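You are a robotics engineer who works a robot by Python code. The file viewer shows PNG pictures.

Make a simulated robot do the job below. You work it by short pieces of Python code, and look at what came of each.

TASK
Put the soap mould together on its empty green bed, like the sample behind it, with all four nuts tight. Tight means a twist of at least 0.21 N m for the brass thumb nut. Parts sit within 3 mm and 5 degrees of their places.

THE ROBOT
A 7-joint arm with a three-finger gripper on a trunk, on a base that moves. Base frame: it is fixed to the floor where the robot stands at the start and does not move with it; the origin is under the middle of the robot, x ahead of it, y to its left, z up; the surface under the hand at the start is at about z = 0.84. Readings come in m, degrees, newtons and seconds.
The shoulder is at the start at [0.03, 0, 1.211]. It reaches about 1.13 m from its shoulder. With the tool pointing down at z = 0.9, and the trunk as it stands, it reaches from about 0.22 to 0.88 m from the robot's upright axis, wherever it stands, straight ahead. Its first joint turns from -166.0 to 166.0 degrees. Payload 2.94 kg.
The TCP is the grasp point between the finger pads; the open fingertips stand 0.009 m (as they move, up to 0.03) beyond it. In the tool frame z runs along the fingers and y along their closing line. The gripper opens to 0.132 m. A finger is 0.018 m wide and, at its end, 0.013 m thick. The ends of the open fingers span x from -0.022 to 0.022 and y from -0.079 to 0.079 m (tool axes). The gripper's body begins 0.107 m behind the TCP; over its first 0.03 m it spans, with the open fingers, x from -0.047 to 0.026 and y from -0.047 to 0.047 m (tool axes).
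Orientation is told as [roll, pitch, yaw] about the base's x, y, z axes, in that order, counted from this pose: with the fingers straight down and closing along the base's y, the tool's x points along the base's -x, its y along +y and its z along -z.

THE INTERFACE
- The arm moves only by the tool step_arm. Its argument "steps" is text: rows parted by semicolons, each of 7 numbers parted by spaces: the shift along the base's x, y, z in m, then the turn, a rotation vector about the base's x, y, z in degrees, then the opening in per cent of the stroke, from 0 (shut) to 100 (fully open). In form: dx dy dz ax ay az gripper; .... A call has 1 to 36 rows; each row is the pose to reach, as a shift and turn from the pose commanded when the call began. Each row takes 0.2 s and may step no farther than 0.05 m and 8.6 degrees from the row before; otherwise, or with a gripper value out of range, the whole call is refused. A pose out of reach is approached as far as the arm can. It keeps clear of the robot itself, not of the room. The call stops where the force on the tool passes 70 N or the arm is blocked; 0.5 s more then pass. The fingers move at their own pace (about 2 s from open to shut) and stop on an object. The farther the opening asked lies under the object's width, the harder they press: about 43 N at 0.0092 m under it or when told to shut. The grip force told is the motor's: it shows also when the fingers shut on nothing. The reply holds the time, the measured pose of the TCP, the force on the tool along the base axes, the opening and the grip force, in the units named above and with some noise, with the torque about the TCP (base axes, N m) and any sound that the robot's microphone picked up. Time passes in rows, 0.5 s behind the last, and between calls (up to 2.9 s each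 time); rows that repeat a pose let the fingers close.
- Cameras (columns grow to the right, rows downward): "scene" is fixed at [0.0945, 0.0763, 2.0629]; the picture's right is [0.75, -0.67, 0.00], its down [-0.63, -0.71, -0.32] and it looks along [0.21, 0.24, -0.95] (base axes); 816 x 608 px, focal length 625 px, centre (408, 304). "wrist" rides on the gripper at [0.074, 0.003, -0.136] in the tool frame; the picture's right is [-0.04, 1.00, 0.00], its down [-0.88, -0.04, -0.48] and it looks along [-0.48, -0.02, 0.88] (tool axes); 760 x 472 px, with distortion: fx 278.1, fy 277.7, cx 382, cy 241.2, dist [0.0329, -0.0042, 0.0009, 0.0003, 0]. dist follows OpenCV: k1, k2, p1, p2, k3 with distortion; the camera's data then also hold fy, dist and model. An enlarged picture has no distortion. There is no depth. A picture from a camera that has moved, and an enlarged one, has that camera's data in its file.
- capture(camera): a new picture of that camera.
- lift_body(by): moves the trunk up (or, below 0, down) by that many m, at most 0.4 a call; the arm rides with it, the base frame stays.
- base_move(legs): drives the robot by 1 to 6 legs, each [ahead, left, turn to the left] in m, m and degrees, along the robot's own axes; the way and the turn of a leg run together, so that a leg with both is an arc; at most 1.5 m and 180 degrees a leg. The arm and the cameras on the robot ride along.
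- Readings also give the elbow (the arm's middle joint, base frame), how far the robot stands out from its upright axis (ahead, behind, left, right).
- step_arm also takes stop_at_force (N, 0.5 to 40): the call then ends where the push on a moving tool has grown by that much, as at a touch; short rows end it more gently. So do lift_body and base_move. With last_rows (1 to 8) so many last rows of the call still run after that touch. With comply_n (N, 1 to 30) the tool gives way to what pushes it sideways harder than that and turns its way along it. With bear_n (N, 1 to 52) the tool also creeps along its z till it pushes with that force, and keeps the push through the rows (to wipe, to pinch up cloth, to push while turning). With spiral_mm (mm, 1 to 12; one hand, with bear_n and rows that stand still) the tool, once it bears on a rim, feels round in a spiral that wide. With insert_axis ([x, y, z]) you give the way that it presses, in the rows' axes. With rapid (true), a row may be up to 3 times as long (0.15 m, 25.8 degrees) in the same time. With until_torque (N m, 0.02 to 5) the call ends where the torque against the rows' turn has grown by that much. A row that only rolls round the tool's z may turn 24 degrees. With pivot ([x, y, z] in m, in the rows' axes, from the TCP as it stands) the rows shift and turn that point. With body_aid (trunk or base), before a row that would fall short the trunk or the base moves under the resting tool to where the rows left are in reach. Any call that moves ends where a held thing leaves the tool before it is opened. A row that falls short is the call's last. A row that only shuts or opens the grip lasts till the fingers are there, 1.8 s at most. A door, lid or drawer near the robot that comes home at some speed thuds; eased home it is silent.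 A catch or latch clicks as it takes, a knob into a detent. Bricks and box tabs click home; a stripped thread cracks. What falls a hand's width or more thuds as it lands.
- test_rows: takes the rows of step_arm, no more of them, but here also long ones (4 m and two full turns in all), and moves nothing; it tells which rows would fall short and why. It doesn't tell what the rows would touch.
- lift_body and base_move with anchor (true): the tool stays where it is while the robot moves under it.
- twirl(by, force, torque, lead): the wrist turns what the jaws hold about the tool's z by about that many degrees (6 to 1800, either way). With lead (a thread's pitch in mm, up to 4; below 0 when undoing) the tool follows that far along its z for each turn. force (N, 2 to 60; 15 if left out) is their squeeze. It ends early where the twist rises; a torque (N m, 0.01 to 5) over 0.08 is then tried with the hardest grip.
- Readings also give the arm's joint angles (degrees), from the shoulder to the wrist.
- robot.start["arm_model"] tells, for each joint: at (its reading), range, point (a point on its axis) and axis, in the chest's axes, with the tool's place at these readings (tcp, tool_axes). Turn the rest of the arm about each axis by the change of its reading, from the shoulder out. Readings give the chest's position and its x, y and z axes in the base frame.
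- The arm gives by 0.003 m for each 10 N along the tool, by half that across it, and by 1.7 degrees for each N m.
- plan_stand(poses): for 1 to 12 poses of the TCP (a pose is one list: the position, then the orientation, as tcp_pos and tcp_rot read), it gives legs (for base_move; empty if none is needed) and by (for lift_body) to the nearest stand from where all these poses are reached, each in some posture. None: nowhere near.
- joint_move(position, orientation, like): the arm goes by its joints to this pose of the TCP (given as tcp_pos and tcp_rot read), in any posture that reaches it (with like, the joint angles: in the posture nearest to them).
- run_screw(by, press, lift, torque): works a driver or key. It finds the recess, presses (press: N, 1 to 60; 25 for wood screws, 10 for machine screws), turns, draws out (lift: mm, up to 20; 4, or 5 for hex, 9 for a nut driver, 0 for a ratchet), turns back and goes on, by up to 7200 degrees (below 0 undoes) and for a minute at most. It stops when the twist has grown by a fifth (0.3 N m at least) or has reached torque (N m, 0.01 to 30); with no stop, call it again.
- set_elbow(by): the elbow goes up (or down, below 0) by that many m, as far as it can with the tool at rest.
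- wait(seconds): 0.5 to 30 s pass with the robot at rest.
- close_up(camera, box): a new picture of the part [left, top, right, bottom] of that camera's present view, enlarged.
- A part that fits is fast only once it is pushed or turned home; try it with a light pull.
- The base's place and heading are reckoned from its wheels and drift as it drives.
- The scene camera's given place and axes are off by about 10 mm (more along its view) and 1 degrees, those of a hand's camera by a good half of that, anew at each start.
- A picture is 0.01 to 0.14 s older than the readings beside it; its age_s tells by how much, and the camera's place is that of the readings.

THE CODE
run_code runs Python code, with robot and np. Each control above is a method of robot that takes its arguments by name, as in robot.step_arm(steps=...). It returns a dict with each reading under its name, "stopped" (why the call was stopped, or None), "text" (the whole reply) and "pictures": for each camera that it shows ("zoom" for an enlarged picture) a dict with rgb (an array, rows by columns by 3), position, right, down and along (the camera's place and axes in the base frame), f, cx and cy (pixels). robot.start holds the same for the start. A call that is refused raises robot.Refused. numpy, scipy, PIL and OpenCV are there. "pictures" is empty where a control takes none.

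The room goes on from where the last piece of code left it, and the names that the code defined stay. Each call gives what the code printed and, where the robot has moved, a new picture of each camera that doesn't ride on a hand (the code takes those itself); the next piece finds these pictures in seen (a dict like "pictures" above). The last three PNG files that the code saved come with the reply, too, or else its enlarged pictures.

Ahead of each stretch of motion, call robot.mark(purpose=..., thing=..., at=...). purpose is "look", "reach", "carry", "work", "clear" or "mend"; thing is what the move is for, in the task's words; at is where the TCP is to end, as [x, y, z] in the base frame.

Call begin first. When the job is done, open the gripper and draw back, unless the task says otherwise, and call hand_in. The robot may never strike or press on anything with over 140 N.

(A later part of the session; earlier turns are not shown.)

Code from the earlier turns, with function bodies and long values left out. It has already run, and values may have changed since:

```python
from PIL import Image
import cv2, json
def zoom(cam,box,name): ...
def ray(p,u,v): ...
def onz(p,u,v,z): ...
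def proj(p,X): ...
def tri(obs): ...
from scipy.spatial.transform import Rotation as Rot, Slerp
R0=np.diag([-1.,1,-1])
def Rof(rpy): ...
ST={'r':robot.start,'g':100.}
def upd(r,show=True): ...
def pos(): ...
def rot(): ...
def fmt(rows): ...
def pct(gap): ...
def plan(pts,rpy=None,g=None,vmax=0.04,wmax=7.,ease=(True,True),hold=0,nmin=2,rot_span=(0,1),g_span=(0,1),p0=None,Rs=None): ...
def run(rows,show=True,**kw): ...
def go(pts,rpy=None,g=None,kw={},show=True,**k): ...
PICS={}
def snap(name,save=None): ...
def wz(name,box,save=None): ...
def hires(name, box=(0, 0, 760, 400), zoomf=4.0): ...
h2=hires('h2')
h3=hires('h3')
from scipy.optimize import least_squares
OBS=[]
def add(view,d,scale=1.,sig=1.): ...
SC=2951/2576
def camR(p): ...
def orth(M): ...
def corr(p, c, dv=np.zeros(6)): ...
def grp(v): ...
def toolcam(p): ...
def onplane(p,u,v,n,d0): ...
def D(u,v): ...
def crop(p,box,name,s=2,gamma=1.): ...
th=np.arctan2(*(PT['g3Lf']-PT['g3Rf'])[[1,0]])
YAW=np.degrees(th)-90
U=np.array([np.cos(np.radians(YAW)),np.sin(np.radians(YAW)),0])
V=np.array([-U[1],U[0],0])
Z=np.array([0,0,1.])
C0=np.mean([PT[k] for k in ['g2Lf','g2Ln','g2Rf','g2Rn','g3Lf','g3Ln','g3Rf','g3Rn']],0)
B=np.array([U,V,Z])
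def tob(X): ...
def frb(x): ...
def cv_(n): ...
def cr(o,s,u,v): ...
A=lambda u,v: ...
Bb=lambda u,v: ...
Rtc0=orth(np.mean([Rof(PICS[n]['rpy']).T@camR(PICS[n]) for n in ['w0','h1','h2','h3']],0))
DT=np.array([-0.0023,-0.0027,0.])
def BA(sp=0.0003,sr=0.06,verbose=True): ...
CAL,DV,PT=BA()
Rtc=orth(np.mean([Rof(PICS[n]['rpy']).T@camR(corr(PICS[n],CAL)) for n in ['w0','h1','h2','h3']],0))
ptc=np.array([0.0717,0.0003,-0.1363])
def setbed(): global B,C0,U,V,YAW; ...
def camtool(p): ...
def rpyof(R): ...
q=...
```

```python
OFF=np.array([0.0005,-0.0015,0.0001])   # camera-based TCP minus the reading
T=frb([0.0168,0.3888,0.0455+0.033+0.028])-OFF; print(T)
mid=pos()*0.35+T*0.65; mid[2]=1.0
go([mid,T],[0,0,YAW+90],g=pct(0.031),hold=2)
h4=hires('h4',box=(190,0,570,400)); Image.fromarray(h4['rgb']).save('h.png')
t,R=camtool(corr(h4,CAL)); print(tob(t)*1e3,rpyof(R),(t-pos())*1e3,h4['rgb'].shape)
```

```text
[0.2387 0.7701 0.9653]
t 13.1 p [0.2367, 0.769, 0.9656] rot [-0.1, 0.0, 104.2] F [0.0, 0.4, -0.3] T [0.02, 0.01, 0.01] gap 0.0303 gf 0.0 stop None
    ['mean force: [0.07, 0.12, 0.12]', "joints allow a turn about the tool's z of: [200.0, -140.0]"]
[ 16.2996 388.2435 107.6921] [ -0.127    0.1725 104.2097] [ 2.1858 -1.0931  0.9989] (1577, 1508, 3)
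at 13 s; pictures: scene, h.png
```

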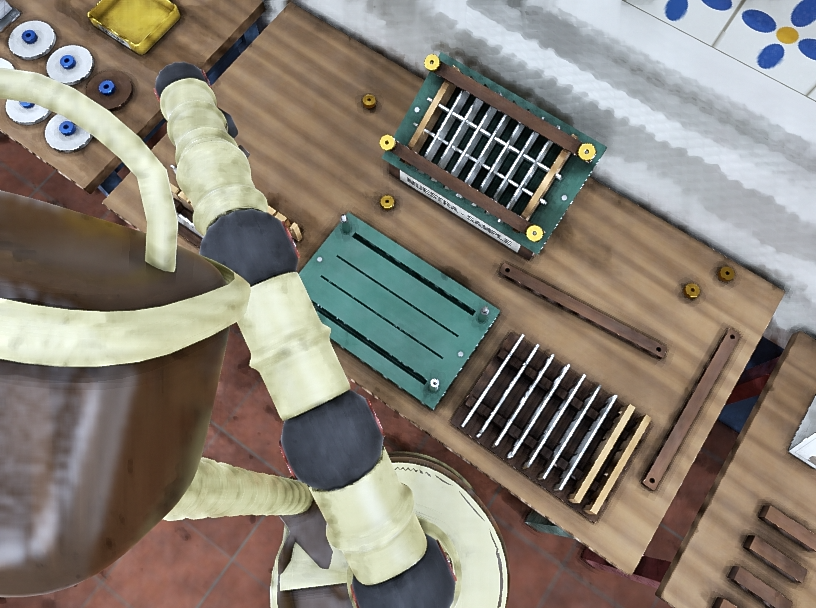

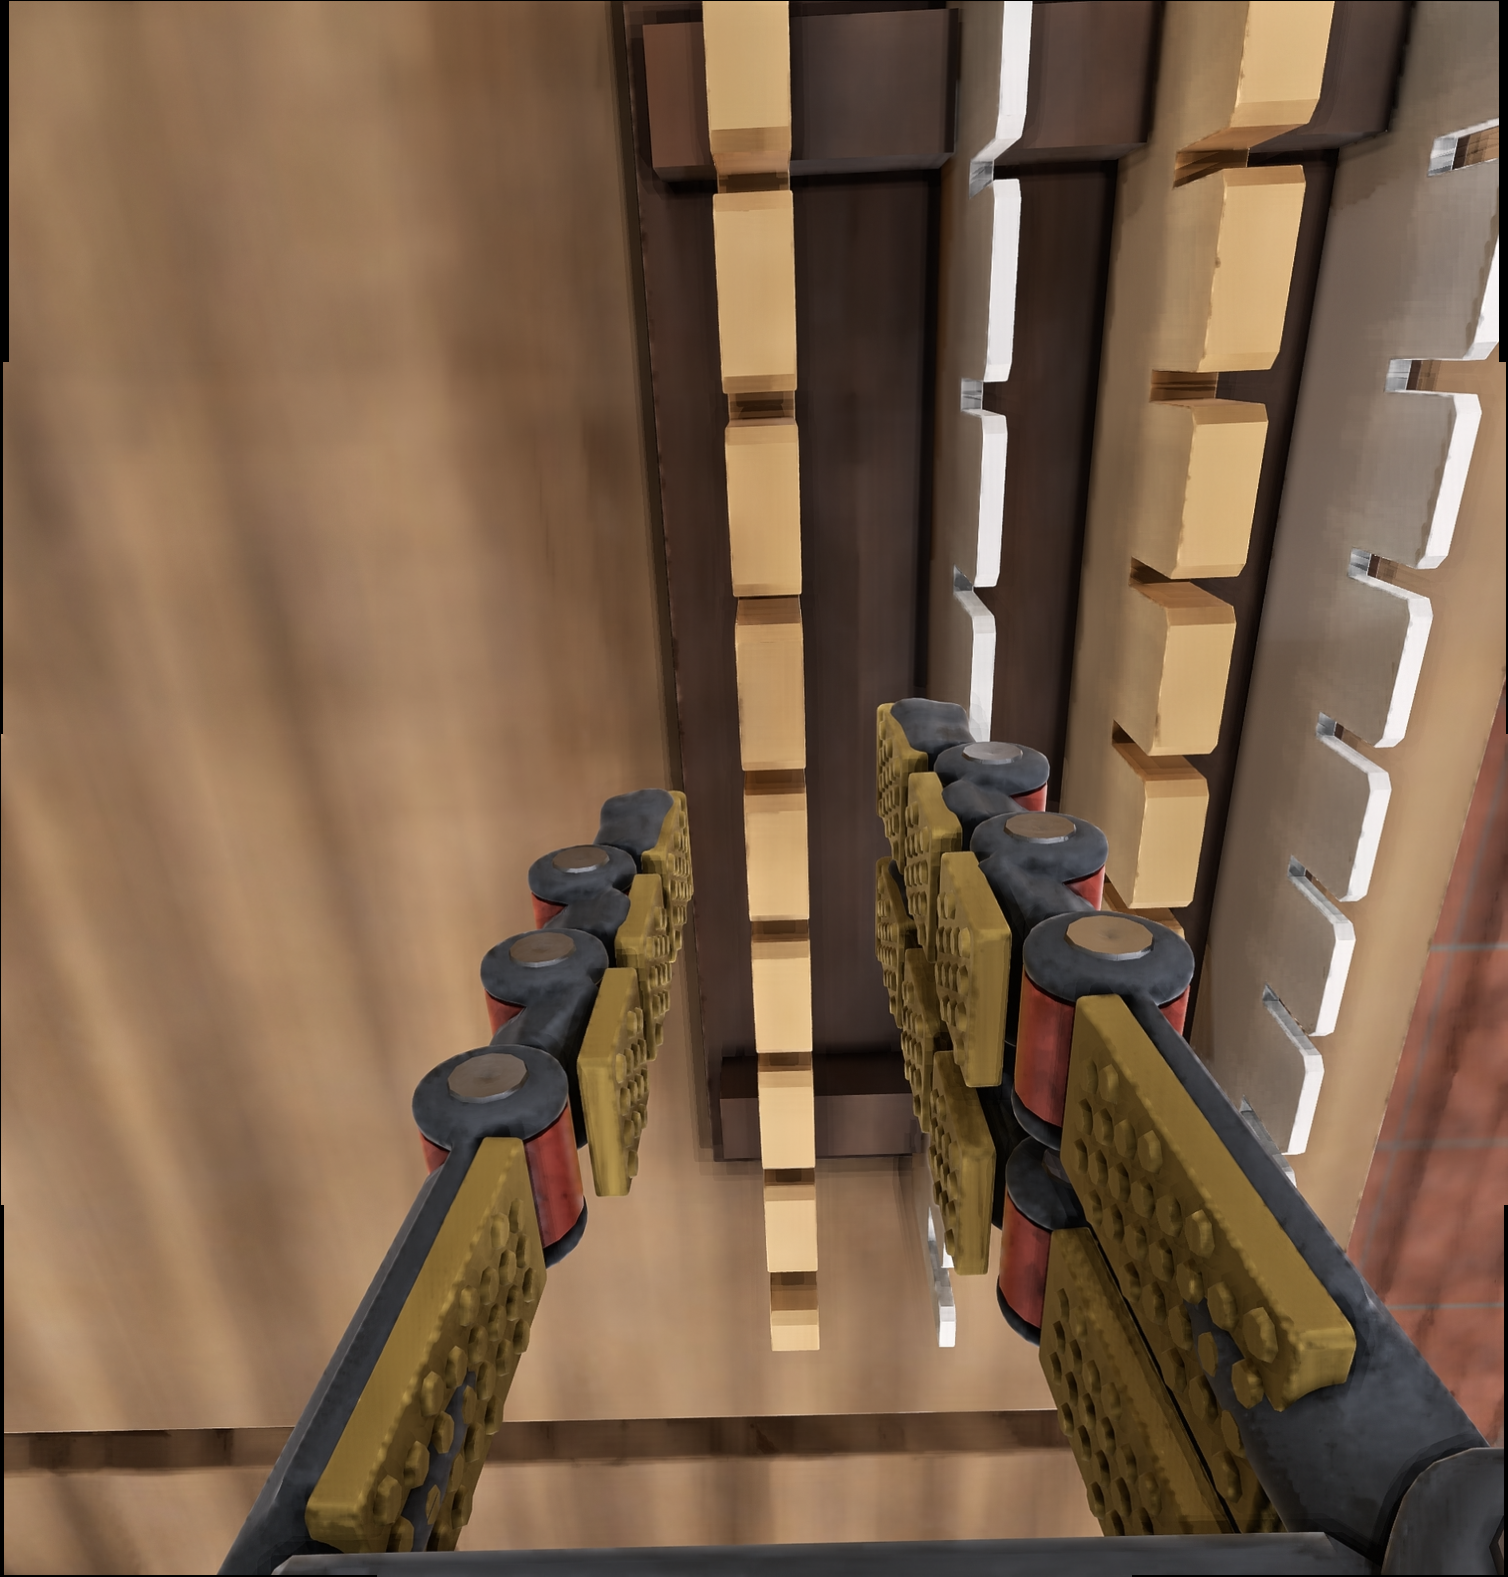

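View /workdir/runs/start0/h.png

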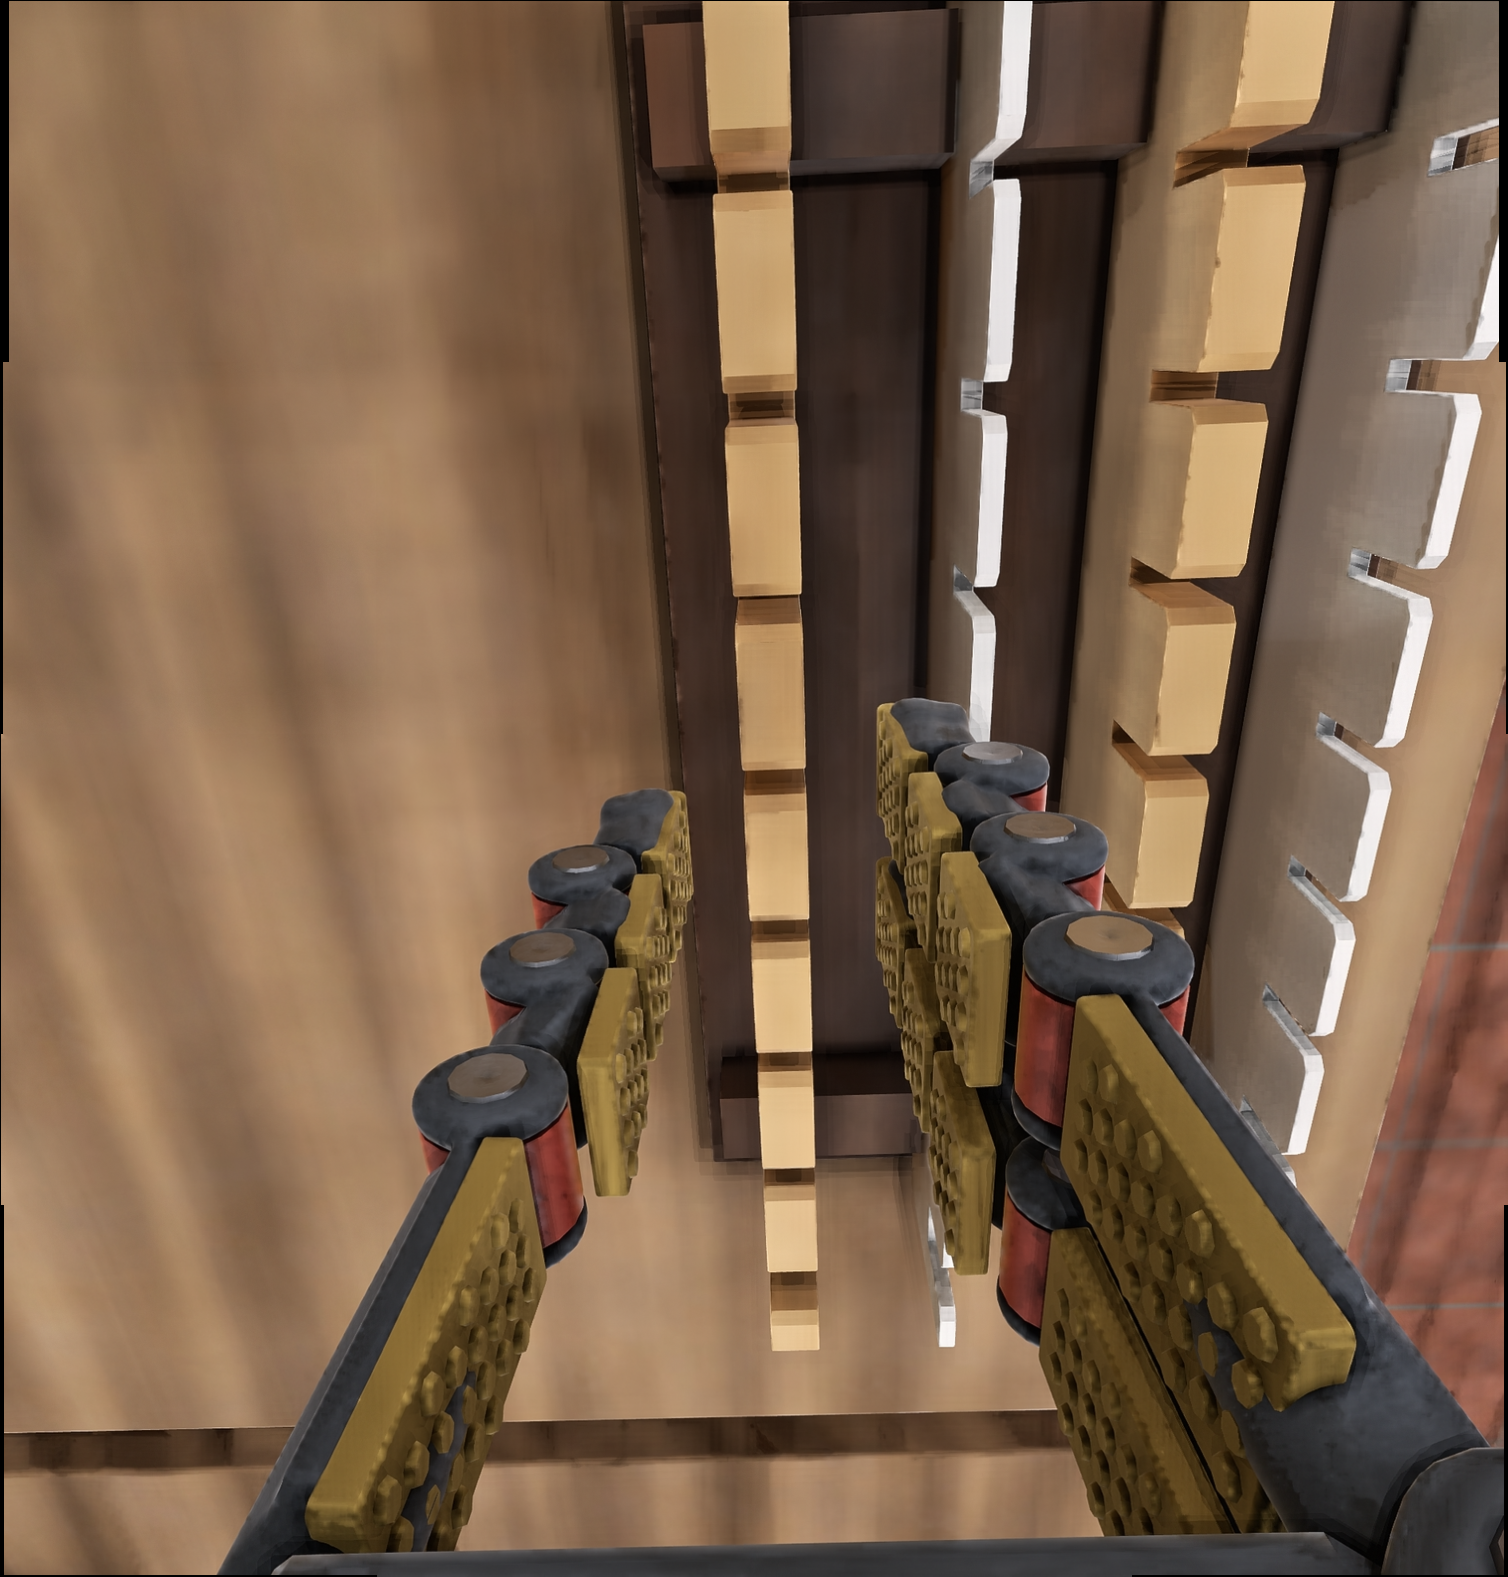

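```python
c4=corr(h4,CAL)
zt=C0[2]+.0455
for n,(u,v) in dict(a=(704,5),b=(788,5),c=(708,130),d=(790,127),e=(713,208),f=(793,205),g=(722,378),h=(796,374),i=(725,427),j=(799,424),k=(772,1351),l=(819,1349),s1a=(996,182),s1b=(1020,180),s1c=(941,1346),s1d=(955,1346),w2a=(1224,185),w2b=(1305,181),w2c=(1143,795),w2d=(1208,792),s2a=(1459,404),s2b=(1481,403),s2c=(1292,1148),s2d=(1307,1148)).items():
    print(n,np.round(tob(onz(c4,u,v,zt))*1e3,2))
print('notch bottoms',[np.round(tob(onz(c4,u,v,C0[2]+.0205))*1e3,2) for u,v in [(1153,371),(1150,400),(1216,370),(1215,398)]])
```

```text
a [ 23.35 273.8   45.5 ]
b [ 11.64 274.28  45.5 ]
c [ 23.68 288.01  45.5 ]
d [ 11.74 288.13  45.5 ]
e [ 23.52 297.52  45.5 ]
f [ 11.56 297.63  45.5 ]
g [ 23.46 320.19  45.5 ]
h [ 11.68 320.09  45.5 ]
i [ 23.37 327.27  45.5 ]
j [ 11.38 327.3   45.5 ]
k [ 23.22 538.17  45.5 ]
l [ 11.41 537.86  45.5 ]
s1a [-18.54 295.98  45.5 ]
s1b [-22.07 295.88  45.5 ]
s1c [-19.12 537.83  45.5 ]
s1d [-22.62 537.95  45.5 ]
w2a [-52.26 297.71  45.5 ]
w2b [-64.13 297.7   45.5 ]
w2c [-51.88 393.21  45.5 ]
w2d [-64.   393.06  45.5 ]
s2a [-94.35 328.55  45.5 ]
s2b [-97.82 328.55  45.5 ]
s2c [-95.21 478.28  45.5 ]
s2d [-98.55 478.4   45.5 ]
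notch bottoms [array([-52.49, 322.52,  20.5 ]), array([-52.53, 327.17,  20.5 ]), array([-63.67, 322.8 ,  20.5 ]), array([-64.17, 327.3 ,  20.5 ])]
at 13 s; pictures: none, as the robot has not moved
```

```python
def now(show=True):
    p=robot.capture(camera='wrist')['pictures']['wrist']; ST['pic']=p
    t,R=camtool(corr(p,CAL)); ST['t'],ST['R']=t,R
    e=Rot.from_matrix(B@R@R0.T).as_euler('xyz',degrees=True)
    if show: print('  tool in bed frame',np.round(tob(t)*1e3,2),np.round(e,2))
    return t,R
def Rb(yaw,roll=0,pitch=0): return B.T@Rof([roll,pitch,yaw])
def gob(pts,R=None,g=None,kw={},show=True,**k):
    # points in the bed frame (mm), by the camera-based pose
    t,Rn=now(False)
    rows=plan([frb(np.array(q)/1e3) for q in pts],None if R is None else rpyof(R),g,p0=t,Rs=Rn,**k)
    assert len(rows)<=36,len(rows)
    r=run(rows,show,**kw); now(show); return r
def grip(g,n=1,show=True):
    r=run([[0,0,0,0,0,0,g]]*n,show); now(show); return r
gob([[17.5,388.5,90],[17.5,388.5,55.5]],Rb(90.04),g=pct(0.026),vmax=0.015,hold=1)
```

```text
t 15.0 p [0.2394, 0.7717, 0.9129] rot [0.1, 0.2, 104.2] F [-0.2, 0.0, -0.4] T [-0.01, 0.0, -0.01] gap 0.0265 gf 0.0 stop None
    ["joints allow a turn about the tool's z of: [200.0, -140.0]"]
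  tool in bed frame [ 18.04 390.29  55.03] [ 0.11  0.29 90.08]
at 15 s; pictures: scene
```

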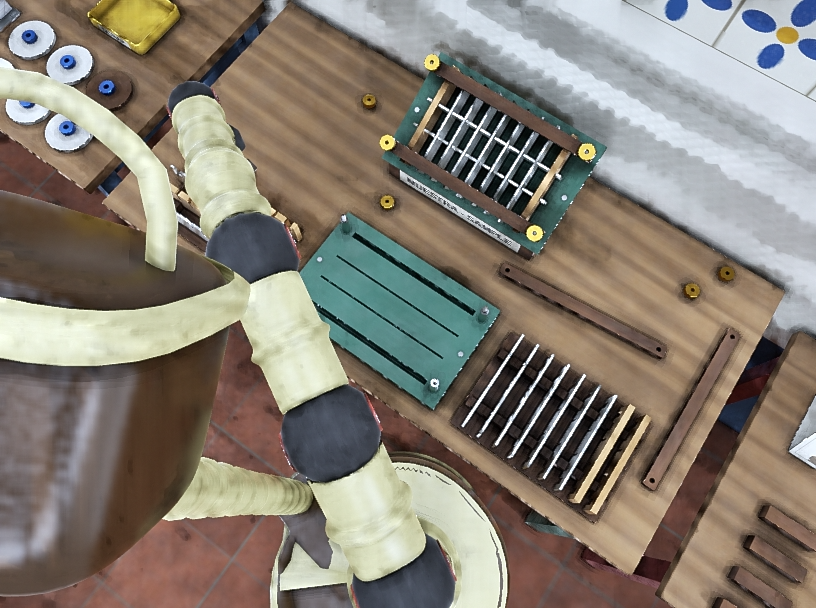

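```python
grip(0)
h5=hires('h5',box=(285,0,475,400)); crop(h5,(0,0,2000,2000),'h.png',1)
print(h5['rgb'].shape)
```

```text
t 16.1 p [0.239, 0.7721, 0.9135] rot [-0.2, 0.0, 104.2] F [-0.4, -0.3, -0.5] T [-0.01, 0.02, -0.03] gap 0.012 gf 39.9 stop None
    ['mean force: [-0.24, -0.13, 0.24]', "joints allow a turn about the tool's z of: [200.0, -140.0]"]
  tool in bed frame [ 17.35 390.87  54.18] [-0.22  0.11 90.13]
(1577, 758, 3)
at 16 s; pictures: scene, h.png
```

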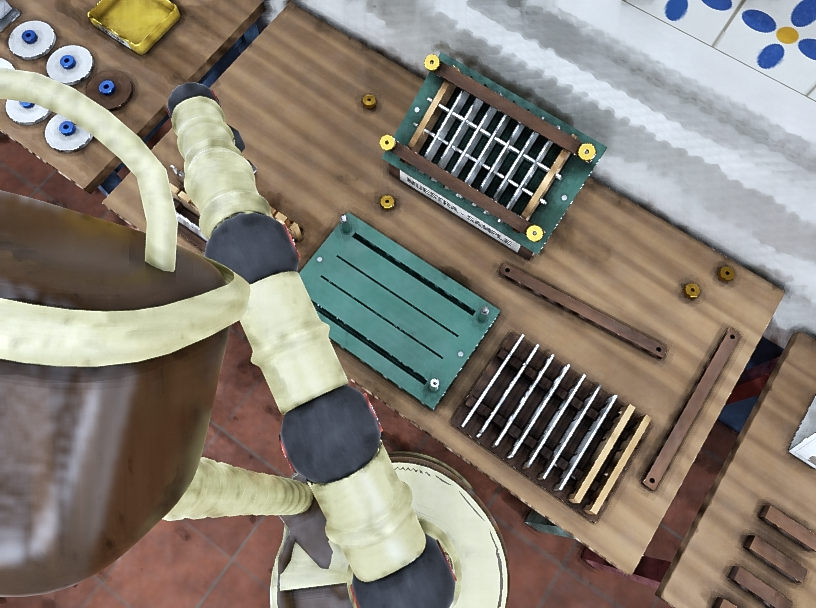

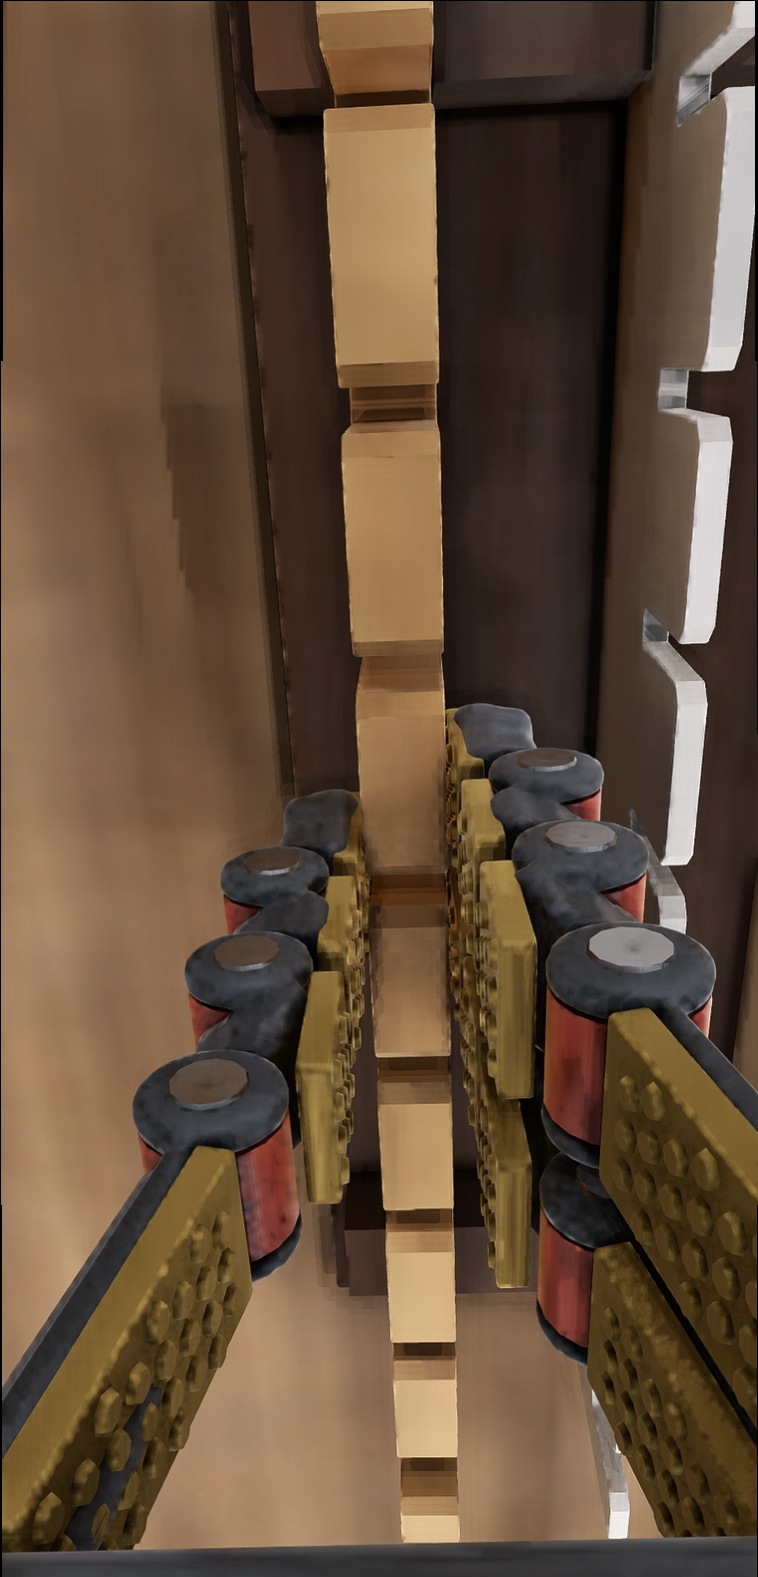

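```python
c5=corr(h5,CAL)
for n,(u,v) in dict(e=(324,132),f=(435,127),g=(336,367),h=(439,363),i=(342,435),j=(440,432),k=(376,1056),l=(449,1056),m=(398,1457),n=(457,1455),s1a=(698,441),s1b=(733,441),s1c=(611,1538),s1d=(627,1538)).items():
    print(n,np.round(tob(onz(c5,u,v,zt))*1e3,2))
for n,(u,v) in dict(k=(751,920),l=(809,919),m=(763,1168),n=(814,1167),s1a=(983,430),s1b=(1006,430)).items():
    print(n,np.round(tob(onz(c4,u,v,zt))*1e3,2))
for n,p in [('h4',h4),('h5',h5)]:
    R=Rof(p['rpy']); print(n,R.T@(p['position']-p['tcp']),Rot.from_matrix(orth(R.T@camR(p))@Rtc0.T).as_rotvec(degrees=True))
print(ST['r']['text'])
```

```text
e [ 23.62 298.59  45.5 ]
f [ 11.82 298.63  45.5 ]
g [ 23.71 320.77  45.5 ]
h [ 11.79 320.83  45.5 ]
i [ 23.43 327.95  45.5 ]
j [ 11.8  328.08  45.5 ]
k [ 23.31 416.35  45.5 ]
l [ 11.92 416.75  45.5 ]
m [ 23.18 510.65  45.5 ]
n [ 11.61 510.41  45.5 ]
s1a [-18.82 330.25  45.5 ]
s1b [-22.97 330.42  45.5 ]
s1c [-19.9  537.12  45.5 ]
s1d [-23.2  537.22  45.5 ]
k [ 23.12 416.83  45.5 ]
l [ 11.53 417.03  45.5 ]
m [ 23.19 479.79  45.5 ]
n [ 11.64 479.91  45.5 ]
s1a [-18.41 329.36  45.5 ]
s1b [-22.14 329.5   45.5 ]
h4 [ 0.0746  0.0012 -0.1375] [ 0.027   0.1725 -0.0101]
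h5 [ 0.0746  0.0031 -0.136 ] [ 0.0205  0.108  -0.0121]
t: 16.1
tcp_pos: [0.239, 0.7721, 0.9135]
tcp_rot: [-0.2, 0.0, 104.2]
wrist_force: [-0.4, -0.3, -0.5]
mean force: [-0.24, -0.13, 0.24]
ft_torque: [-0.01, 0.02, -0.03]
finger_gap: 0.012
grasp_force: 39.9
joint angles: [-75.0, 58.3, 12.0, 50.6, -0.2, 58.6, -29.1]
elbow: [0.1371, 0.4006, 1.3673]
joints allow a turn about the tool's z of: [200.0, -140.0]
trunk travel left (down, up): [-0.275, 0.265]
robot x, y, heading: [0.0019, -0.0029, 0.1]
stands out: [0.29, 0.27, 0.83, 0.27]
chest position: [0.0031, 0.0086, 1.2103]
chest axes: [[1.0, 0.0, -0.0022], [0.0, 1.0, -0.0073], [0.0022, 0.0073, 1.0]]
at 16 s; pictures: none, as the robot has not moved
```

```python
robot.mark(purpose='carry',thing='long wood strip to the far groove of the bed',at=list(frb([.0846,.002,.056])))
gob([[17.4,390.8,75],[17.4,390.5,110],[22,365,156],[50,220,162],[80,40,160],[84.6,4,135],[84.6,2.3,100],[84.6,2.3,80]],Rb(90.0),vmax=0.035,hold=2)
h6=hires('h6',box=(190,0,760,400)); crop(h6,(0,0,3000,2000),'h.png',.65); print(h6['rgb'].shape)
```

```text
t 20.2 p [0.3961, 0.4118, 0.9401] rot [0.3, -0.3, 104.1] F [0.0, -0.5, -1.5] T [0.01, 0.01, 0.04] gap 0.012 gf 42.8 stop None
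    ['mean force: [-0.07, 0.05, -1.23]', "joints allow a turn about the tool's z of: [220.0, -110.0]"]
  tool in bed frame [82.16  3.55 81.94] [ 0.17 -0.11 90.12]
(1576, 2229, 3)
at 20 s; pictures: scene, h.png
```

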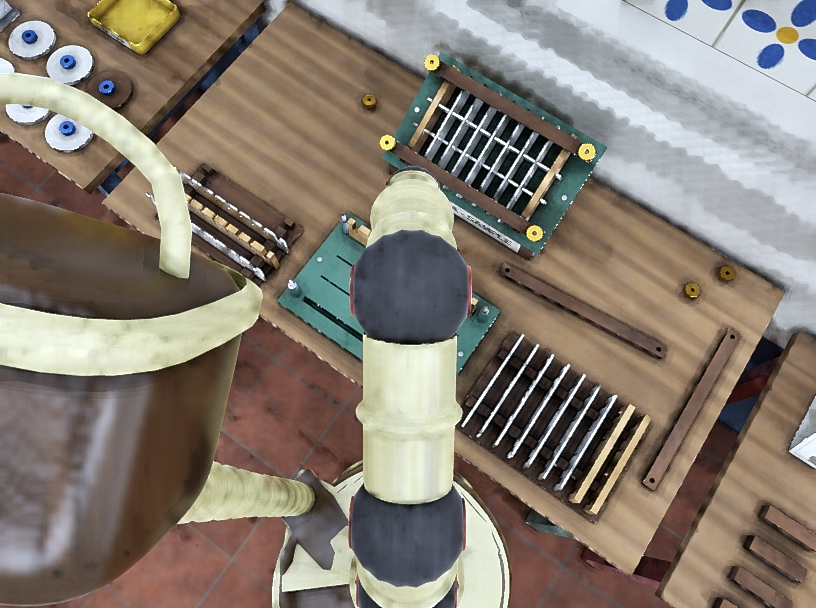

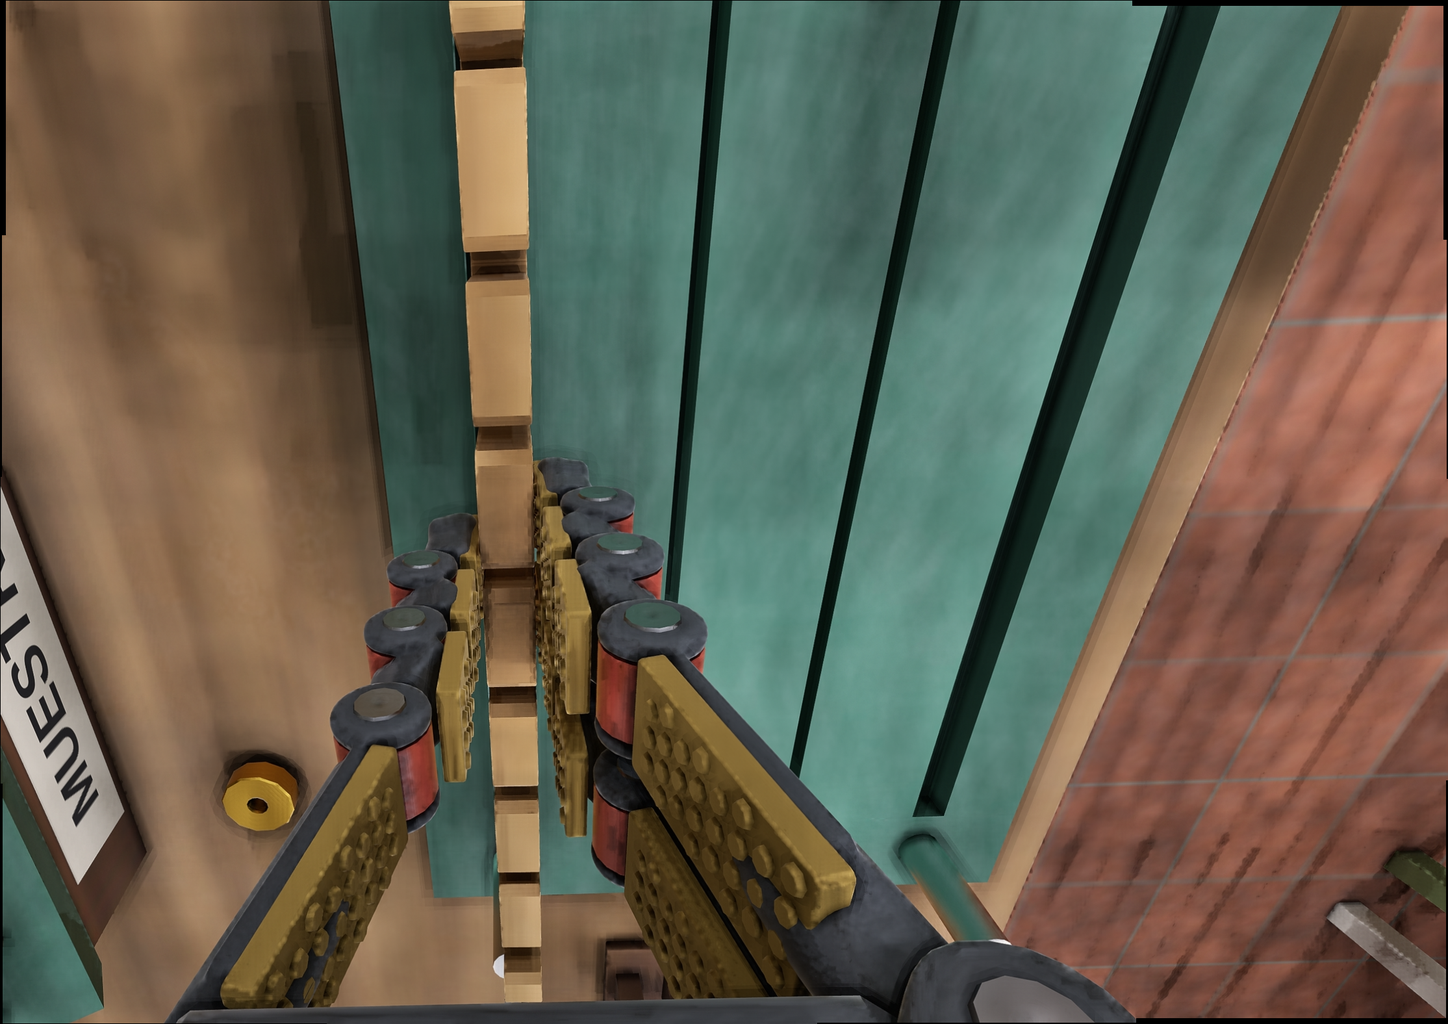

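```python
from scipy.ndimage import map_coordinates, gaussian_filter1d
BED=dict(gi=26.85,wi=4.4,go=84.5,wo=12.3,L=149.9,A=119.15,Bv=189.3)
def bedsegs(m):
    S=[]  # (p0,p1,direction toward the green side)
    for s in(1,-1):
        for c,w in((m['gi'],m['wi']),(m['go'],m['wo'])):
            for e in(1,-1):
                S.append(([s*c+e*w/2,-m['L'],0],[s*c+e*w/2,m['L'],0],[e,0,0]))
                S.append(([s*c-w/2,e*m['L'],0],[s*c+w/2,e*m['L'],0],[0,e,0]))
        S.append(([s*m['A'],-m['Bv'],0],[s*m['A'],m['Bv'],0],[-s,0,0]))
        S.append(([-m['A'],s*m['Bv'],0],[m['A'],s*m['Bv'],0],[0,-s,0]))
    return np.array(S,float)
def tobcam(p):
    q=dict(p); q['position']=tob(p['position'])*1e3
    for k in('right','down','along'): q[k]=B@np.array(p[k])
    return q
def mv(q,x):
    r=dict(q); r['position']=q['position']+x[:3]
    r['right'],r['down'],r['along']=(Rot.from_rotvec(x[3:6],degrees=True).as_matrix()@camR(q)).T
    return r
def bedsamples(q,m,rng,step=4.):
    im=q['rgb'].astype(np.float32); G=im[...,1]; GR=im[...,1]-im[...,0]; H,W=G.shape
    out=[]
    for i,(a,b,g) in enumerate(bedsegs(m)):
        Ln=np.linalg.norm(b-a); ts=np.linspace(.3,.7,3) if Ln<15 else np.linspace(3/Ln,1-3/Ln,int(Ln/step))
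        X=a+ts[:,None]*(b-a)
        if np.all((X-q['position'])@q['along']<20): continue
        uv=proj(q,X); tv=proj(q,X+(b-a)/Ln*.1)-uv; tv/=np.linalg.norm(tv,axis=1)[:,None]
        n=np.c_[-tv[:,1],tv[:,0]]; n*=np.sign(((proj(q,X+g*.1)-uv)*n).sum(1))[:,None]
        ss=np.arange(-rng-6,rng+6.01,.5)
        for t,p_,n_,t_ in zip(ts,uv,n,tv):
            if not(rng+14<p_[0]<W-rng-14 and rng+14<p_[1]<H-rng-14): continue
            P=p_+ss[:,None,None]*n_+np.array([-1.5,0,1.5])[None,:,None]*t_
            f=lambda I:map_coordinates(I,[P[...,1],P[...,0]],order=1).mean(1)
            gr,gg,bb=f(GR),f(G),f(im[...,2])
            d=gaussian_filter1d(gr,1.5,order=1)*2; k=12+np.argmax(d[12:-12])
            if k in(12,len(d)-13) or d[k]<3: continue
            hi=gr[k+6:k+11].mean(); lo=gr[k-10:k-5].mean()
            if hi<22 or hi<0.2*gg[k+6:k+11].mean() or hi-lo<14: continue
            o=0.5*(d[k-1]-d[k+1])/(d[k-1]-2*d[k]+d[k+1])
            out.append((i,t,*(p_+(ss[k]+.5*o)*n_),*n_))
    return np.array(out)
def bedres(q,m,o):
    S=bedsegs(m)[o[:,0].astype(int)]; X=S[:,0]+o[:,1:2]*(S[:,1]-S[:,0])
    return ((proj(q,X)-o[:,2:4])*o[:,4:6]).sum(1)
def bedpnp(p,draw=None,verbose=True,rngs=(14,5,3),filt=None,x0=None):
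    q0=tobcam(corr(p,CAL)); x=np.zeros(7) if x0 is None else np.r_[x0,0]
    for rng in rngs:
        o=bedsamples(mv(q0,x),BED,rng)
        if filt: o=o[filt(o)]
        f=lambda x:np.r_[(bedres(mv(q0,x),BED,o)+x[6])/1.0,x[:3]/1.5,x[3:6]/0.12,x[6]/.5]
        s=least_squares(f,x,loss='cauchy',f_scale=1. if rng<10 else 3); x=s.x
    q=mv(q0,x); r=s.fun[:len(o)]
    Rt=camR(q)@Rtc.T; t=q['position']-Rt@ptc*1e3
    if verbose: print('pnp n',len(o),'inl',(np.abs(r)<1).sum(),'mad %.2f'%np.median(np.abs(r)),'corr',np.round(x,2),'sd',np.round(np.sqrt(np.diag(np.linalg.inv(s.jac.T@s.jac)))[:6],2),'\n   tool',np.round(t,2),np.round(rpyof(Rt),2))
    if draw:
        im=q['rgb'].copy()
        for oo,rr in zip(o,r): cv2.circle(im,(int(oo[2]),int(oo[3])),3,(255,255,0) if abs(rr)<1 else (255,0,0),-1)
        Image.fromarray(im).resize((im.shape[1]//2,im.shape[0]//2)).save(draw)
    q['o']=o;q['t']=t;q['Rt']=Rt;q['x']=x
    return q
Q={n:bedpnp(PICS[n],draw='a.png' if n=='h6' else None) for n in['h1','h2','h3','h6']}
keys=['gi','wi','go','wo','A','Bv']
def f(x):
    m=dict(BED); m.update(zip(keys,x[:6]))
    return np.concatenate([bedres(mv(q,x[7+6*i:13+6*i]),m,q['o'])+x[6] for i,q in enumerate(Q.values())])
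s=least_squares(f,np.r_[[BED[k] for k in keys],np.zeros(25)],loss='cauchy',f_scale=.7)
print(dict(zip(keys,np.round(s.x[:6],2))),s.x[6],np.median(np.abs(s.fun)))
BED.update(zip(keys,s.x[:6]))
Q={n:bedpnp(PICS[n]) for n in['h1','h2','h3','h6']}
for n in Q: print(n,'reading in bed',np.round(tob(PICS[n]['tcp'])*1e3,2),np.round(rpyof(B@Rof(PICS[n]['rpy'])),2),'pnp-reading',np.round(Q[n]['t']-tob(PICS[n]['tcp'])*1e3,2))
```

```text
pnp n 760 inl 757 mad 0.22 corr [-1.66  0.75 -1.2   0.09 -0.27  0.08  0.15] sd [0.4  0.16 0.18 0.03 0.06 0.01] 
   tool [  57.23 -310.59  252.26] [-0.04 -0.51 11.07]
pnp n 688 inl 663 mad 0.28 corr [ 0.52 -0.19 -1.75  0.02  0.16 -0.07  0.17] sd [0.34 0.21 0.1  0.03 0.05 0.01] 
   tool [  45.14 -102.12  197.79] [-0.01  0.06 55.94]
pnp n 318 inl 316 mad 0.20 corr [-0.2   0.32 -1.12 -0.01  0.   -0.02  0.23] sd [0.25 0.44 0.09 0.08 0.05 0.02] 
   tool [ 41.31 185.96 160.96] [ 0.3   0.01 88.67]
pnp n 461 inl 456 mad 0.30 corr [-0.43  0.68 -0.11  0.1   0.02 -0.03  0.37] sd [0.1  0.23 0.08 0.02 0.02 0.01] 
   tool [81.71  4.46 81.95] [ 0.19 -0.21 90.09]
{'gi': np.float64(26.87), 'wi': np.float64(4.7), 'go': np.float64(84.64), 'wo': np.float64(12.72), 'A': np.float64(119.43), 'Bv': np.float64(189.17)} -0.294125328526032 0.07344083203929713
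pnp n 763 inl 763 mad 0.09 corr [-1.38  1.    0.27 -0.02 -0.22  0.07 -0.33] sd [0.33 0.14 0.16 0.02 0.05 0.01] 
   tool [  57.39 -310.6   253.64] [-0.14 -0.44 11.07]
pnp n 692 inl 684 mad 0.07 corr [ 0.45  0.32 -0.77 -0.06  0.15 -0.06 -0.29] sd [0.25 0.14 0.08 0.02 0.04 0.01] 
   tool [  45.1  -101.78  198.7 ] [-0.07  0.11 55.95]
pnp n 319 inl 317 mad 0.07 corr [-0.14 -0.24 -0.32  0.06 -0.01 -0.03 -0.3 ] sd [0.24 0.44 0.08 0.08 0.04 0.02] 
   tool [ 41.4  185.55 161.85] [ 0.29 -0.06 88.67]
pnp n 462 inl 461 mad 0.08 corr [-0.16 -0.12  0.45  0.12  0.03 -0.04 -0.23] sd [0.08 0.22 0.07 0.02 0.02 0.01] 
   tool [81.99  3.71 82.54] [ 0.2  -0.23 90.08]
h1 reading in bed [  56.84 -310.11  253.49] [-0.1  -0.3  11.12] pnp-reading [ 0.56 -0.49  0.15]
h2 reading in bed [  44.24 -101.37  198.89] [-0.1   0.1  56.02] pnp-reading [ 0.86 -0.41 -0.19]
h3 reading in bed [ 41.43 187.49 162.09] [ 0.3   0.   88.62] pnp-reading [-0.03 -1.94 -0.24]
h6 reading in bed [82.16  4.59 81.19] [ 0.3  -0.3  90.02] pnp-reading [-0.17 -0.88  1.35]
at 20 s; pictures: a.png
```

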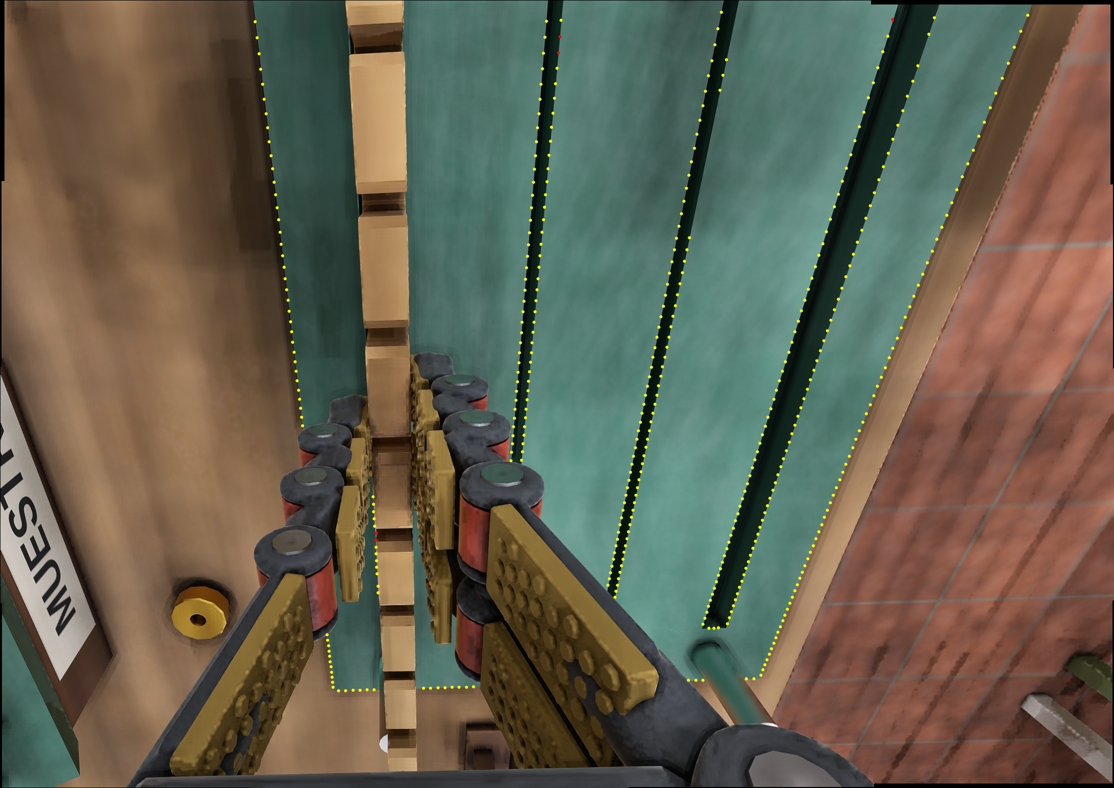

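```python
def tcam(p):
    q=toolcam(p); q['position']=ptc*1e3; return q
def ortho(q,O,ex,ey,xr,yr,res=.1):
    xs=np.arange(xr[0],xr[1],res); ys=np.arange(yr[0],yr[1],res)
    X=np.array(O,float)+xs[None,:,None]*np.array(ex,float)+ys[:,None,None]*np.array(ey,float)
    uv=proj(q,X.reshape(-1,3)).reshape(len(ys),len(xs),2).astype(np.float32)
    return cv2.remap(q['rgb'],uv[...,0],uv[...,1],cv2.INTER_CUBIC),xs,ys
def ticks(im,xs,step=10):
    im=im.copy()
    for x in np.arange(np.ceil(xs[0]/step)*step,xs[-1],step):
        i=int(round((x-xs[0])/(xs[1]-xs[0]))); im[:8,i]=(255,0,0); cv2.putText(im,'%d'%x,(i+2,18),0,.35,(255,0,0),1)
    return im
q4=tobcam(corr(h4,CAL))
i4,xs,ys=ortho(q4,[17.5,388.4,45.5],[0,1,0],[1,0,0],(-115,155),(-10,10),.15)
i5,xs,ys=ortho(tcam(h5),[2.4,0,9.8],[-1,0,0],[0,-1,0],(-115,155),(-10,10),.15)
i6,xs,ys=ortho(tcam(h6),[2.4,0,9.8],[-1,0,0],[0,-1,0],(-115,155),(-10,10),.15)
Image.fromarray(np.vstack([ticks(i,xs) for i in(i4,i5,i6)])).save('a.png')
crop(h6,(660,0,860,1000),'b.png',1.5,0.8)
```

```text
at 20 s; pictures: a.png, b.png
```

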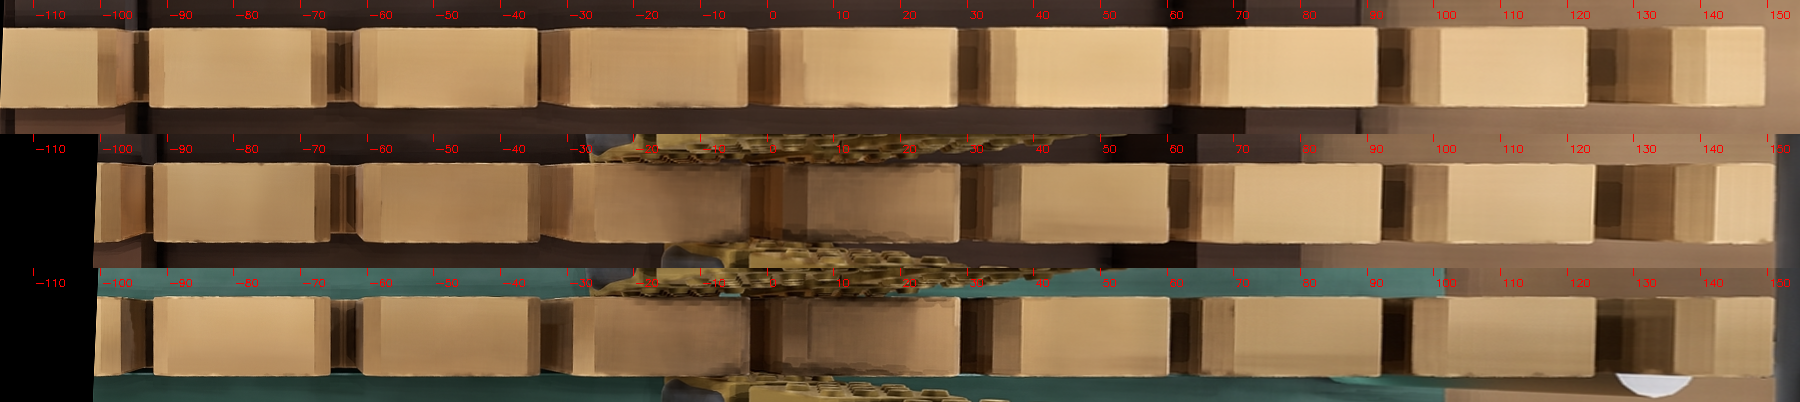

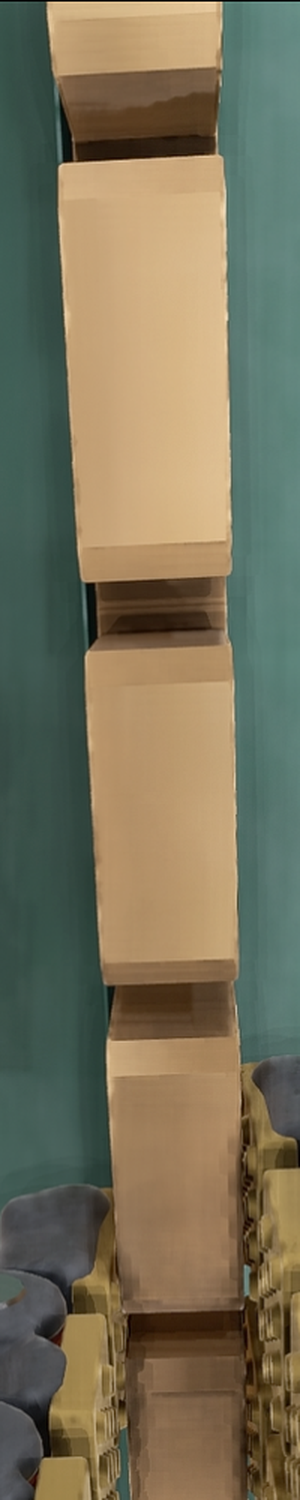

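```python
def peak(prof,xs,x,rng,sign=0):
    d=gaussian_filter1d(prof.astype(float),1.5,order=1); d=np.abs(d) if sign==0 else d*sign
    idx=np.where(np.abs(xs-x)<=rng)[0]; idx=idx[(idx>1)&(idx<len(xs)-2)]
    if len(idx)<3: return None
    k=idx[np.argmax(d[idx])]
    if k in(idx[0],idx[-1]): return None
    o=.5*(d[k-1]-d[k+1])/(d[k-1]-2*d[k]+d[k+1]-1e-9)
    return xs[k]+o*(xs[1]-xs[0]),d[k]
def sides(q,O,ex,ey,th,xl,rng=1.5,chan=0):
    # middle and width of a bright top face along ex
    im,xs,ys=ortho(q,O,ex,ey,(min(xl)-2,max(xl)+2),(-th/2-4,th/2+4),.05)
    out=[]
    for x in xl:
        pr=im[:,np.abs(xs-x)<1.5,chan].astype(float).mean(1)
        a=peak(pr,ys,-th/2,rng,1); b=peak(pr,ys,th/2,rng,-1)
        if a and b and min(a[1],b[1])>1.5: out.append((x,(a[0]+b[0])/2,b[0]-a[0]))
    return np.array(out)
def linfit(S,sc=.05):
    s=least_squares(lambda c:c[0]+c[1]*S[:,0]/100-S[:,1],[np.median(S[:,1]),0],loss='cauchy',f_scale=sc); return s.x[0],s.x[1]/100,np.median(np.abs(s.fun))
PITCH=31.87
def long_in_hand(p,x0,z0,th,save=None):
    q=tcam(p)
    for it in range(3):
        im,xs,ys=ortho(q,[x0,0,z0],[-1,0,0],[0,-1,0],(-105,152),(-th/2+1,th/2-1),.05)
        pr=im[...,:].astype(float).mean((0,2))
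        E=[]
        for k,s in[(-3,1),(-2,-1),(-2,1),(-1,-1),(-1,1),(1,1),(2,1),(3,1)]:
            m=k*PITCH+s*4.95; r=peak(pr,xs,m,1.5 if it==0 else 1.,0)
            if r: E.append((m,r[0]))
        E=np.array(E); xn=x0-q['position'][0]   # ortho x of the nadir
        s=least_squares(lambda c:E[:,0]+c[0]+c[1]*(E[:,0]-xn)/100-E[:,1],[0,0],loss='cauchy',f_scale=.15)
        x0-=s.x[0]; z0-=s.x[1]/100*(z0-q['position'][2])
    print('along res',np.round(s.fun,2))
    xl=[k*PITCH+PITCH/2+o for k in(-3,-2,1,2,3) for o in(-7,-3.5,0,3.5,7)]
    S=sides(q,[x0,0,z0],[-1,0,0],[0,-1,0],th,xl); y0,sl,mad=linfit(S)
    print('in hand: x %.2f y %.2f ztop %.2f yaw %.3f deg, width %.2f n %d mad %.3f'%(x0,-y0,z0,np.degrees(sl),np.median(S[:,2]),len(S),mad))
    if save:
        im,xs,ys=ortho(q,[x0,-y0,z0],[-1,-sl,0],[0,-1,0],(-105,155),(-10,10),.15); Image.fromarray(ticks(im,xs)).save(save)
    return dict(c=np.array([x0,-y0,z0]),d=np.array([-1,-sl,0.]))
H=long_in_hand(h6,1.6,9.2,12,'a.png')
q=tcam(h6)
print([onz(q,*cr((660,0),1.5,u,v),H['c'][2]+25) for u,v in[(96,600),(226,598)]])
def report(Qp,H,h=60,L=149.4):
    for s in(-1,0,1):
        print('  bottom at',s,np.round(Qp['t']+Qp['Rt']@(H['c']+s*L*H['d']+[0,0,h]),2))
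report(Q['h6'],H)
```

```text
along res [-0.01  0.02 -0.03  0.03 -0.02 -0.02  0.03 -0.01]
in hand: x 1.62 y -0.21 ztop 9.09 yaw 0.019 deg, width 11.93 n 25 mad 0.012
[array([65.7507, -5.7523, 34.0918]), array([65.4177,  6.1663, 34.0918])]
  bottom at -1 [  82.12 -147.04   12.84]
  bottom at 0 [81.96  2.36 13.44]
  bottom at 1 [ 81.8  151.76  14.04]
at 20 s; pictures: a.png
```

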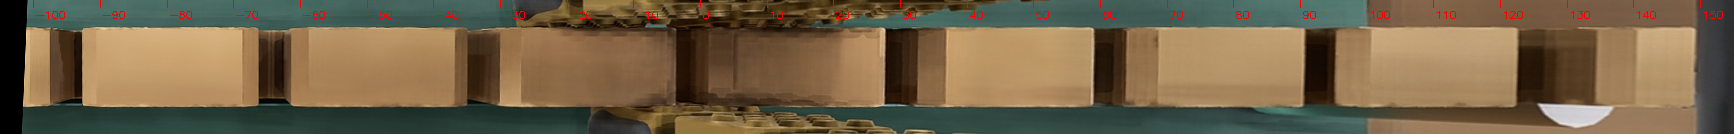

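```python
z=wz('z6',(310,0,436,120))
q=tcam(z)
ims=[]
for dz,xr in[(0,(40,105)),(25,(40,105))]:
    im,xs,ys=ortho(q,[0,0,H['c'][2]+dz],[1,0,0],[0,1,0],xr,(-9,9),.05)
    im=ticks(im,xs)
    for y in(-6,0,6): im[int((y+9)/.05),::6]=(255,0,0)
    ims.append(im)
Image.fromarray(np.vstack(ims)).save('a.png')
```

```text
at 20 s; pictures: a.png
```

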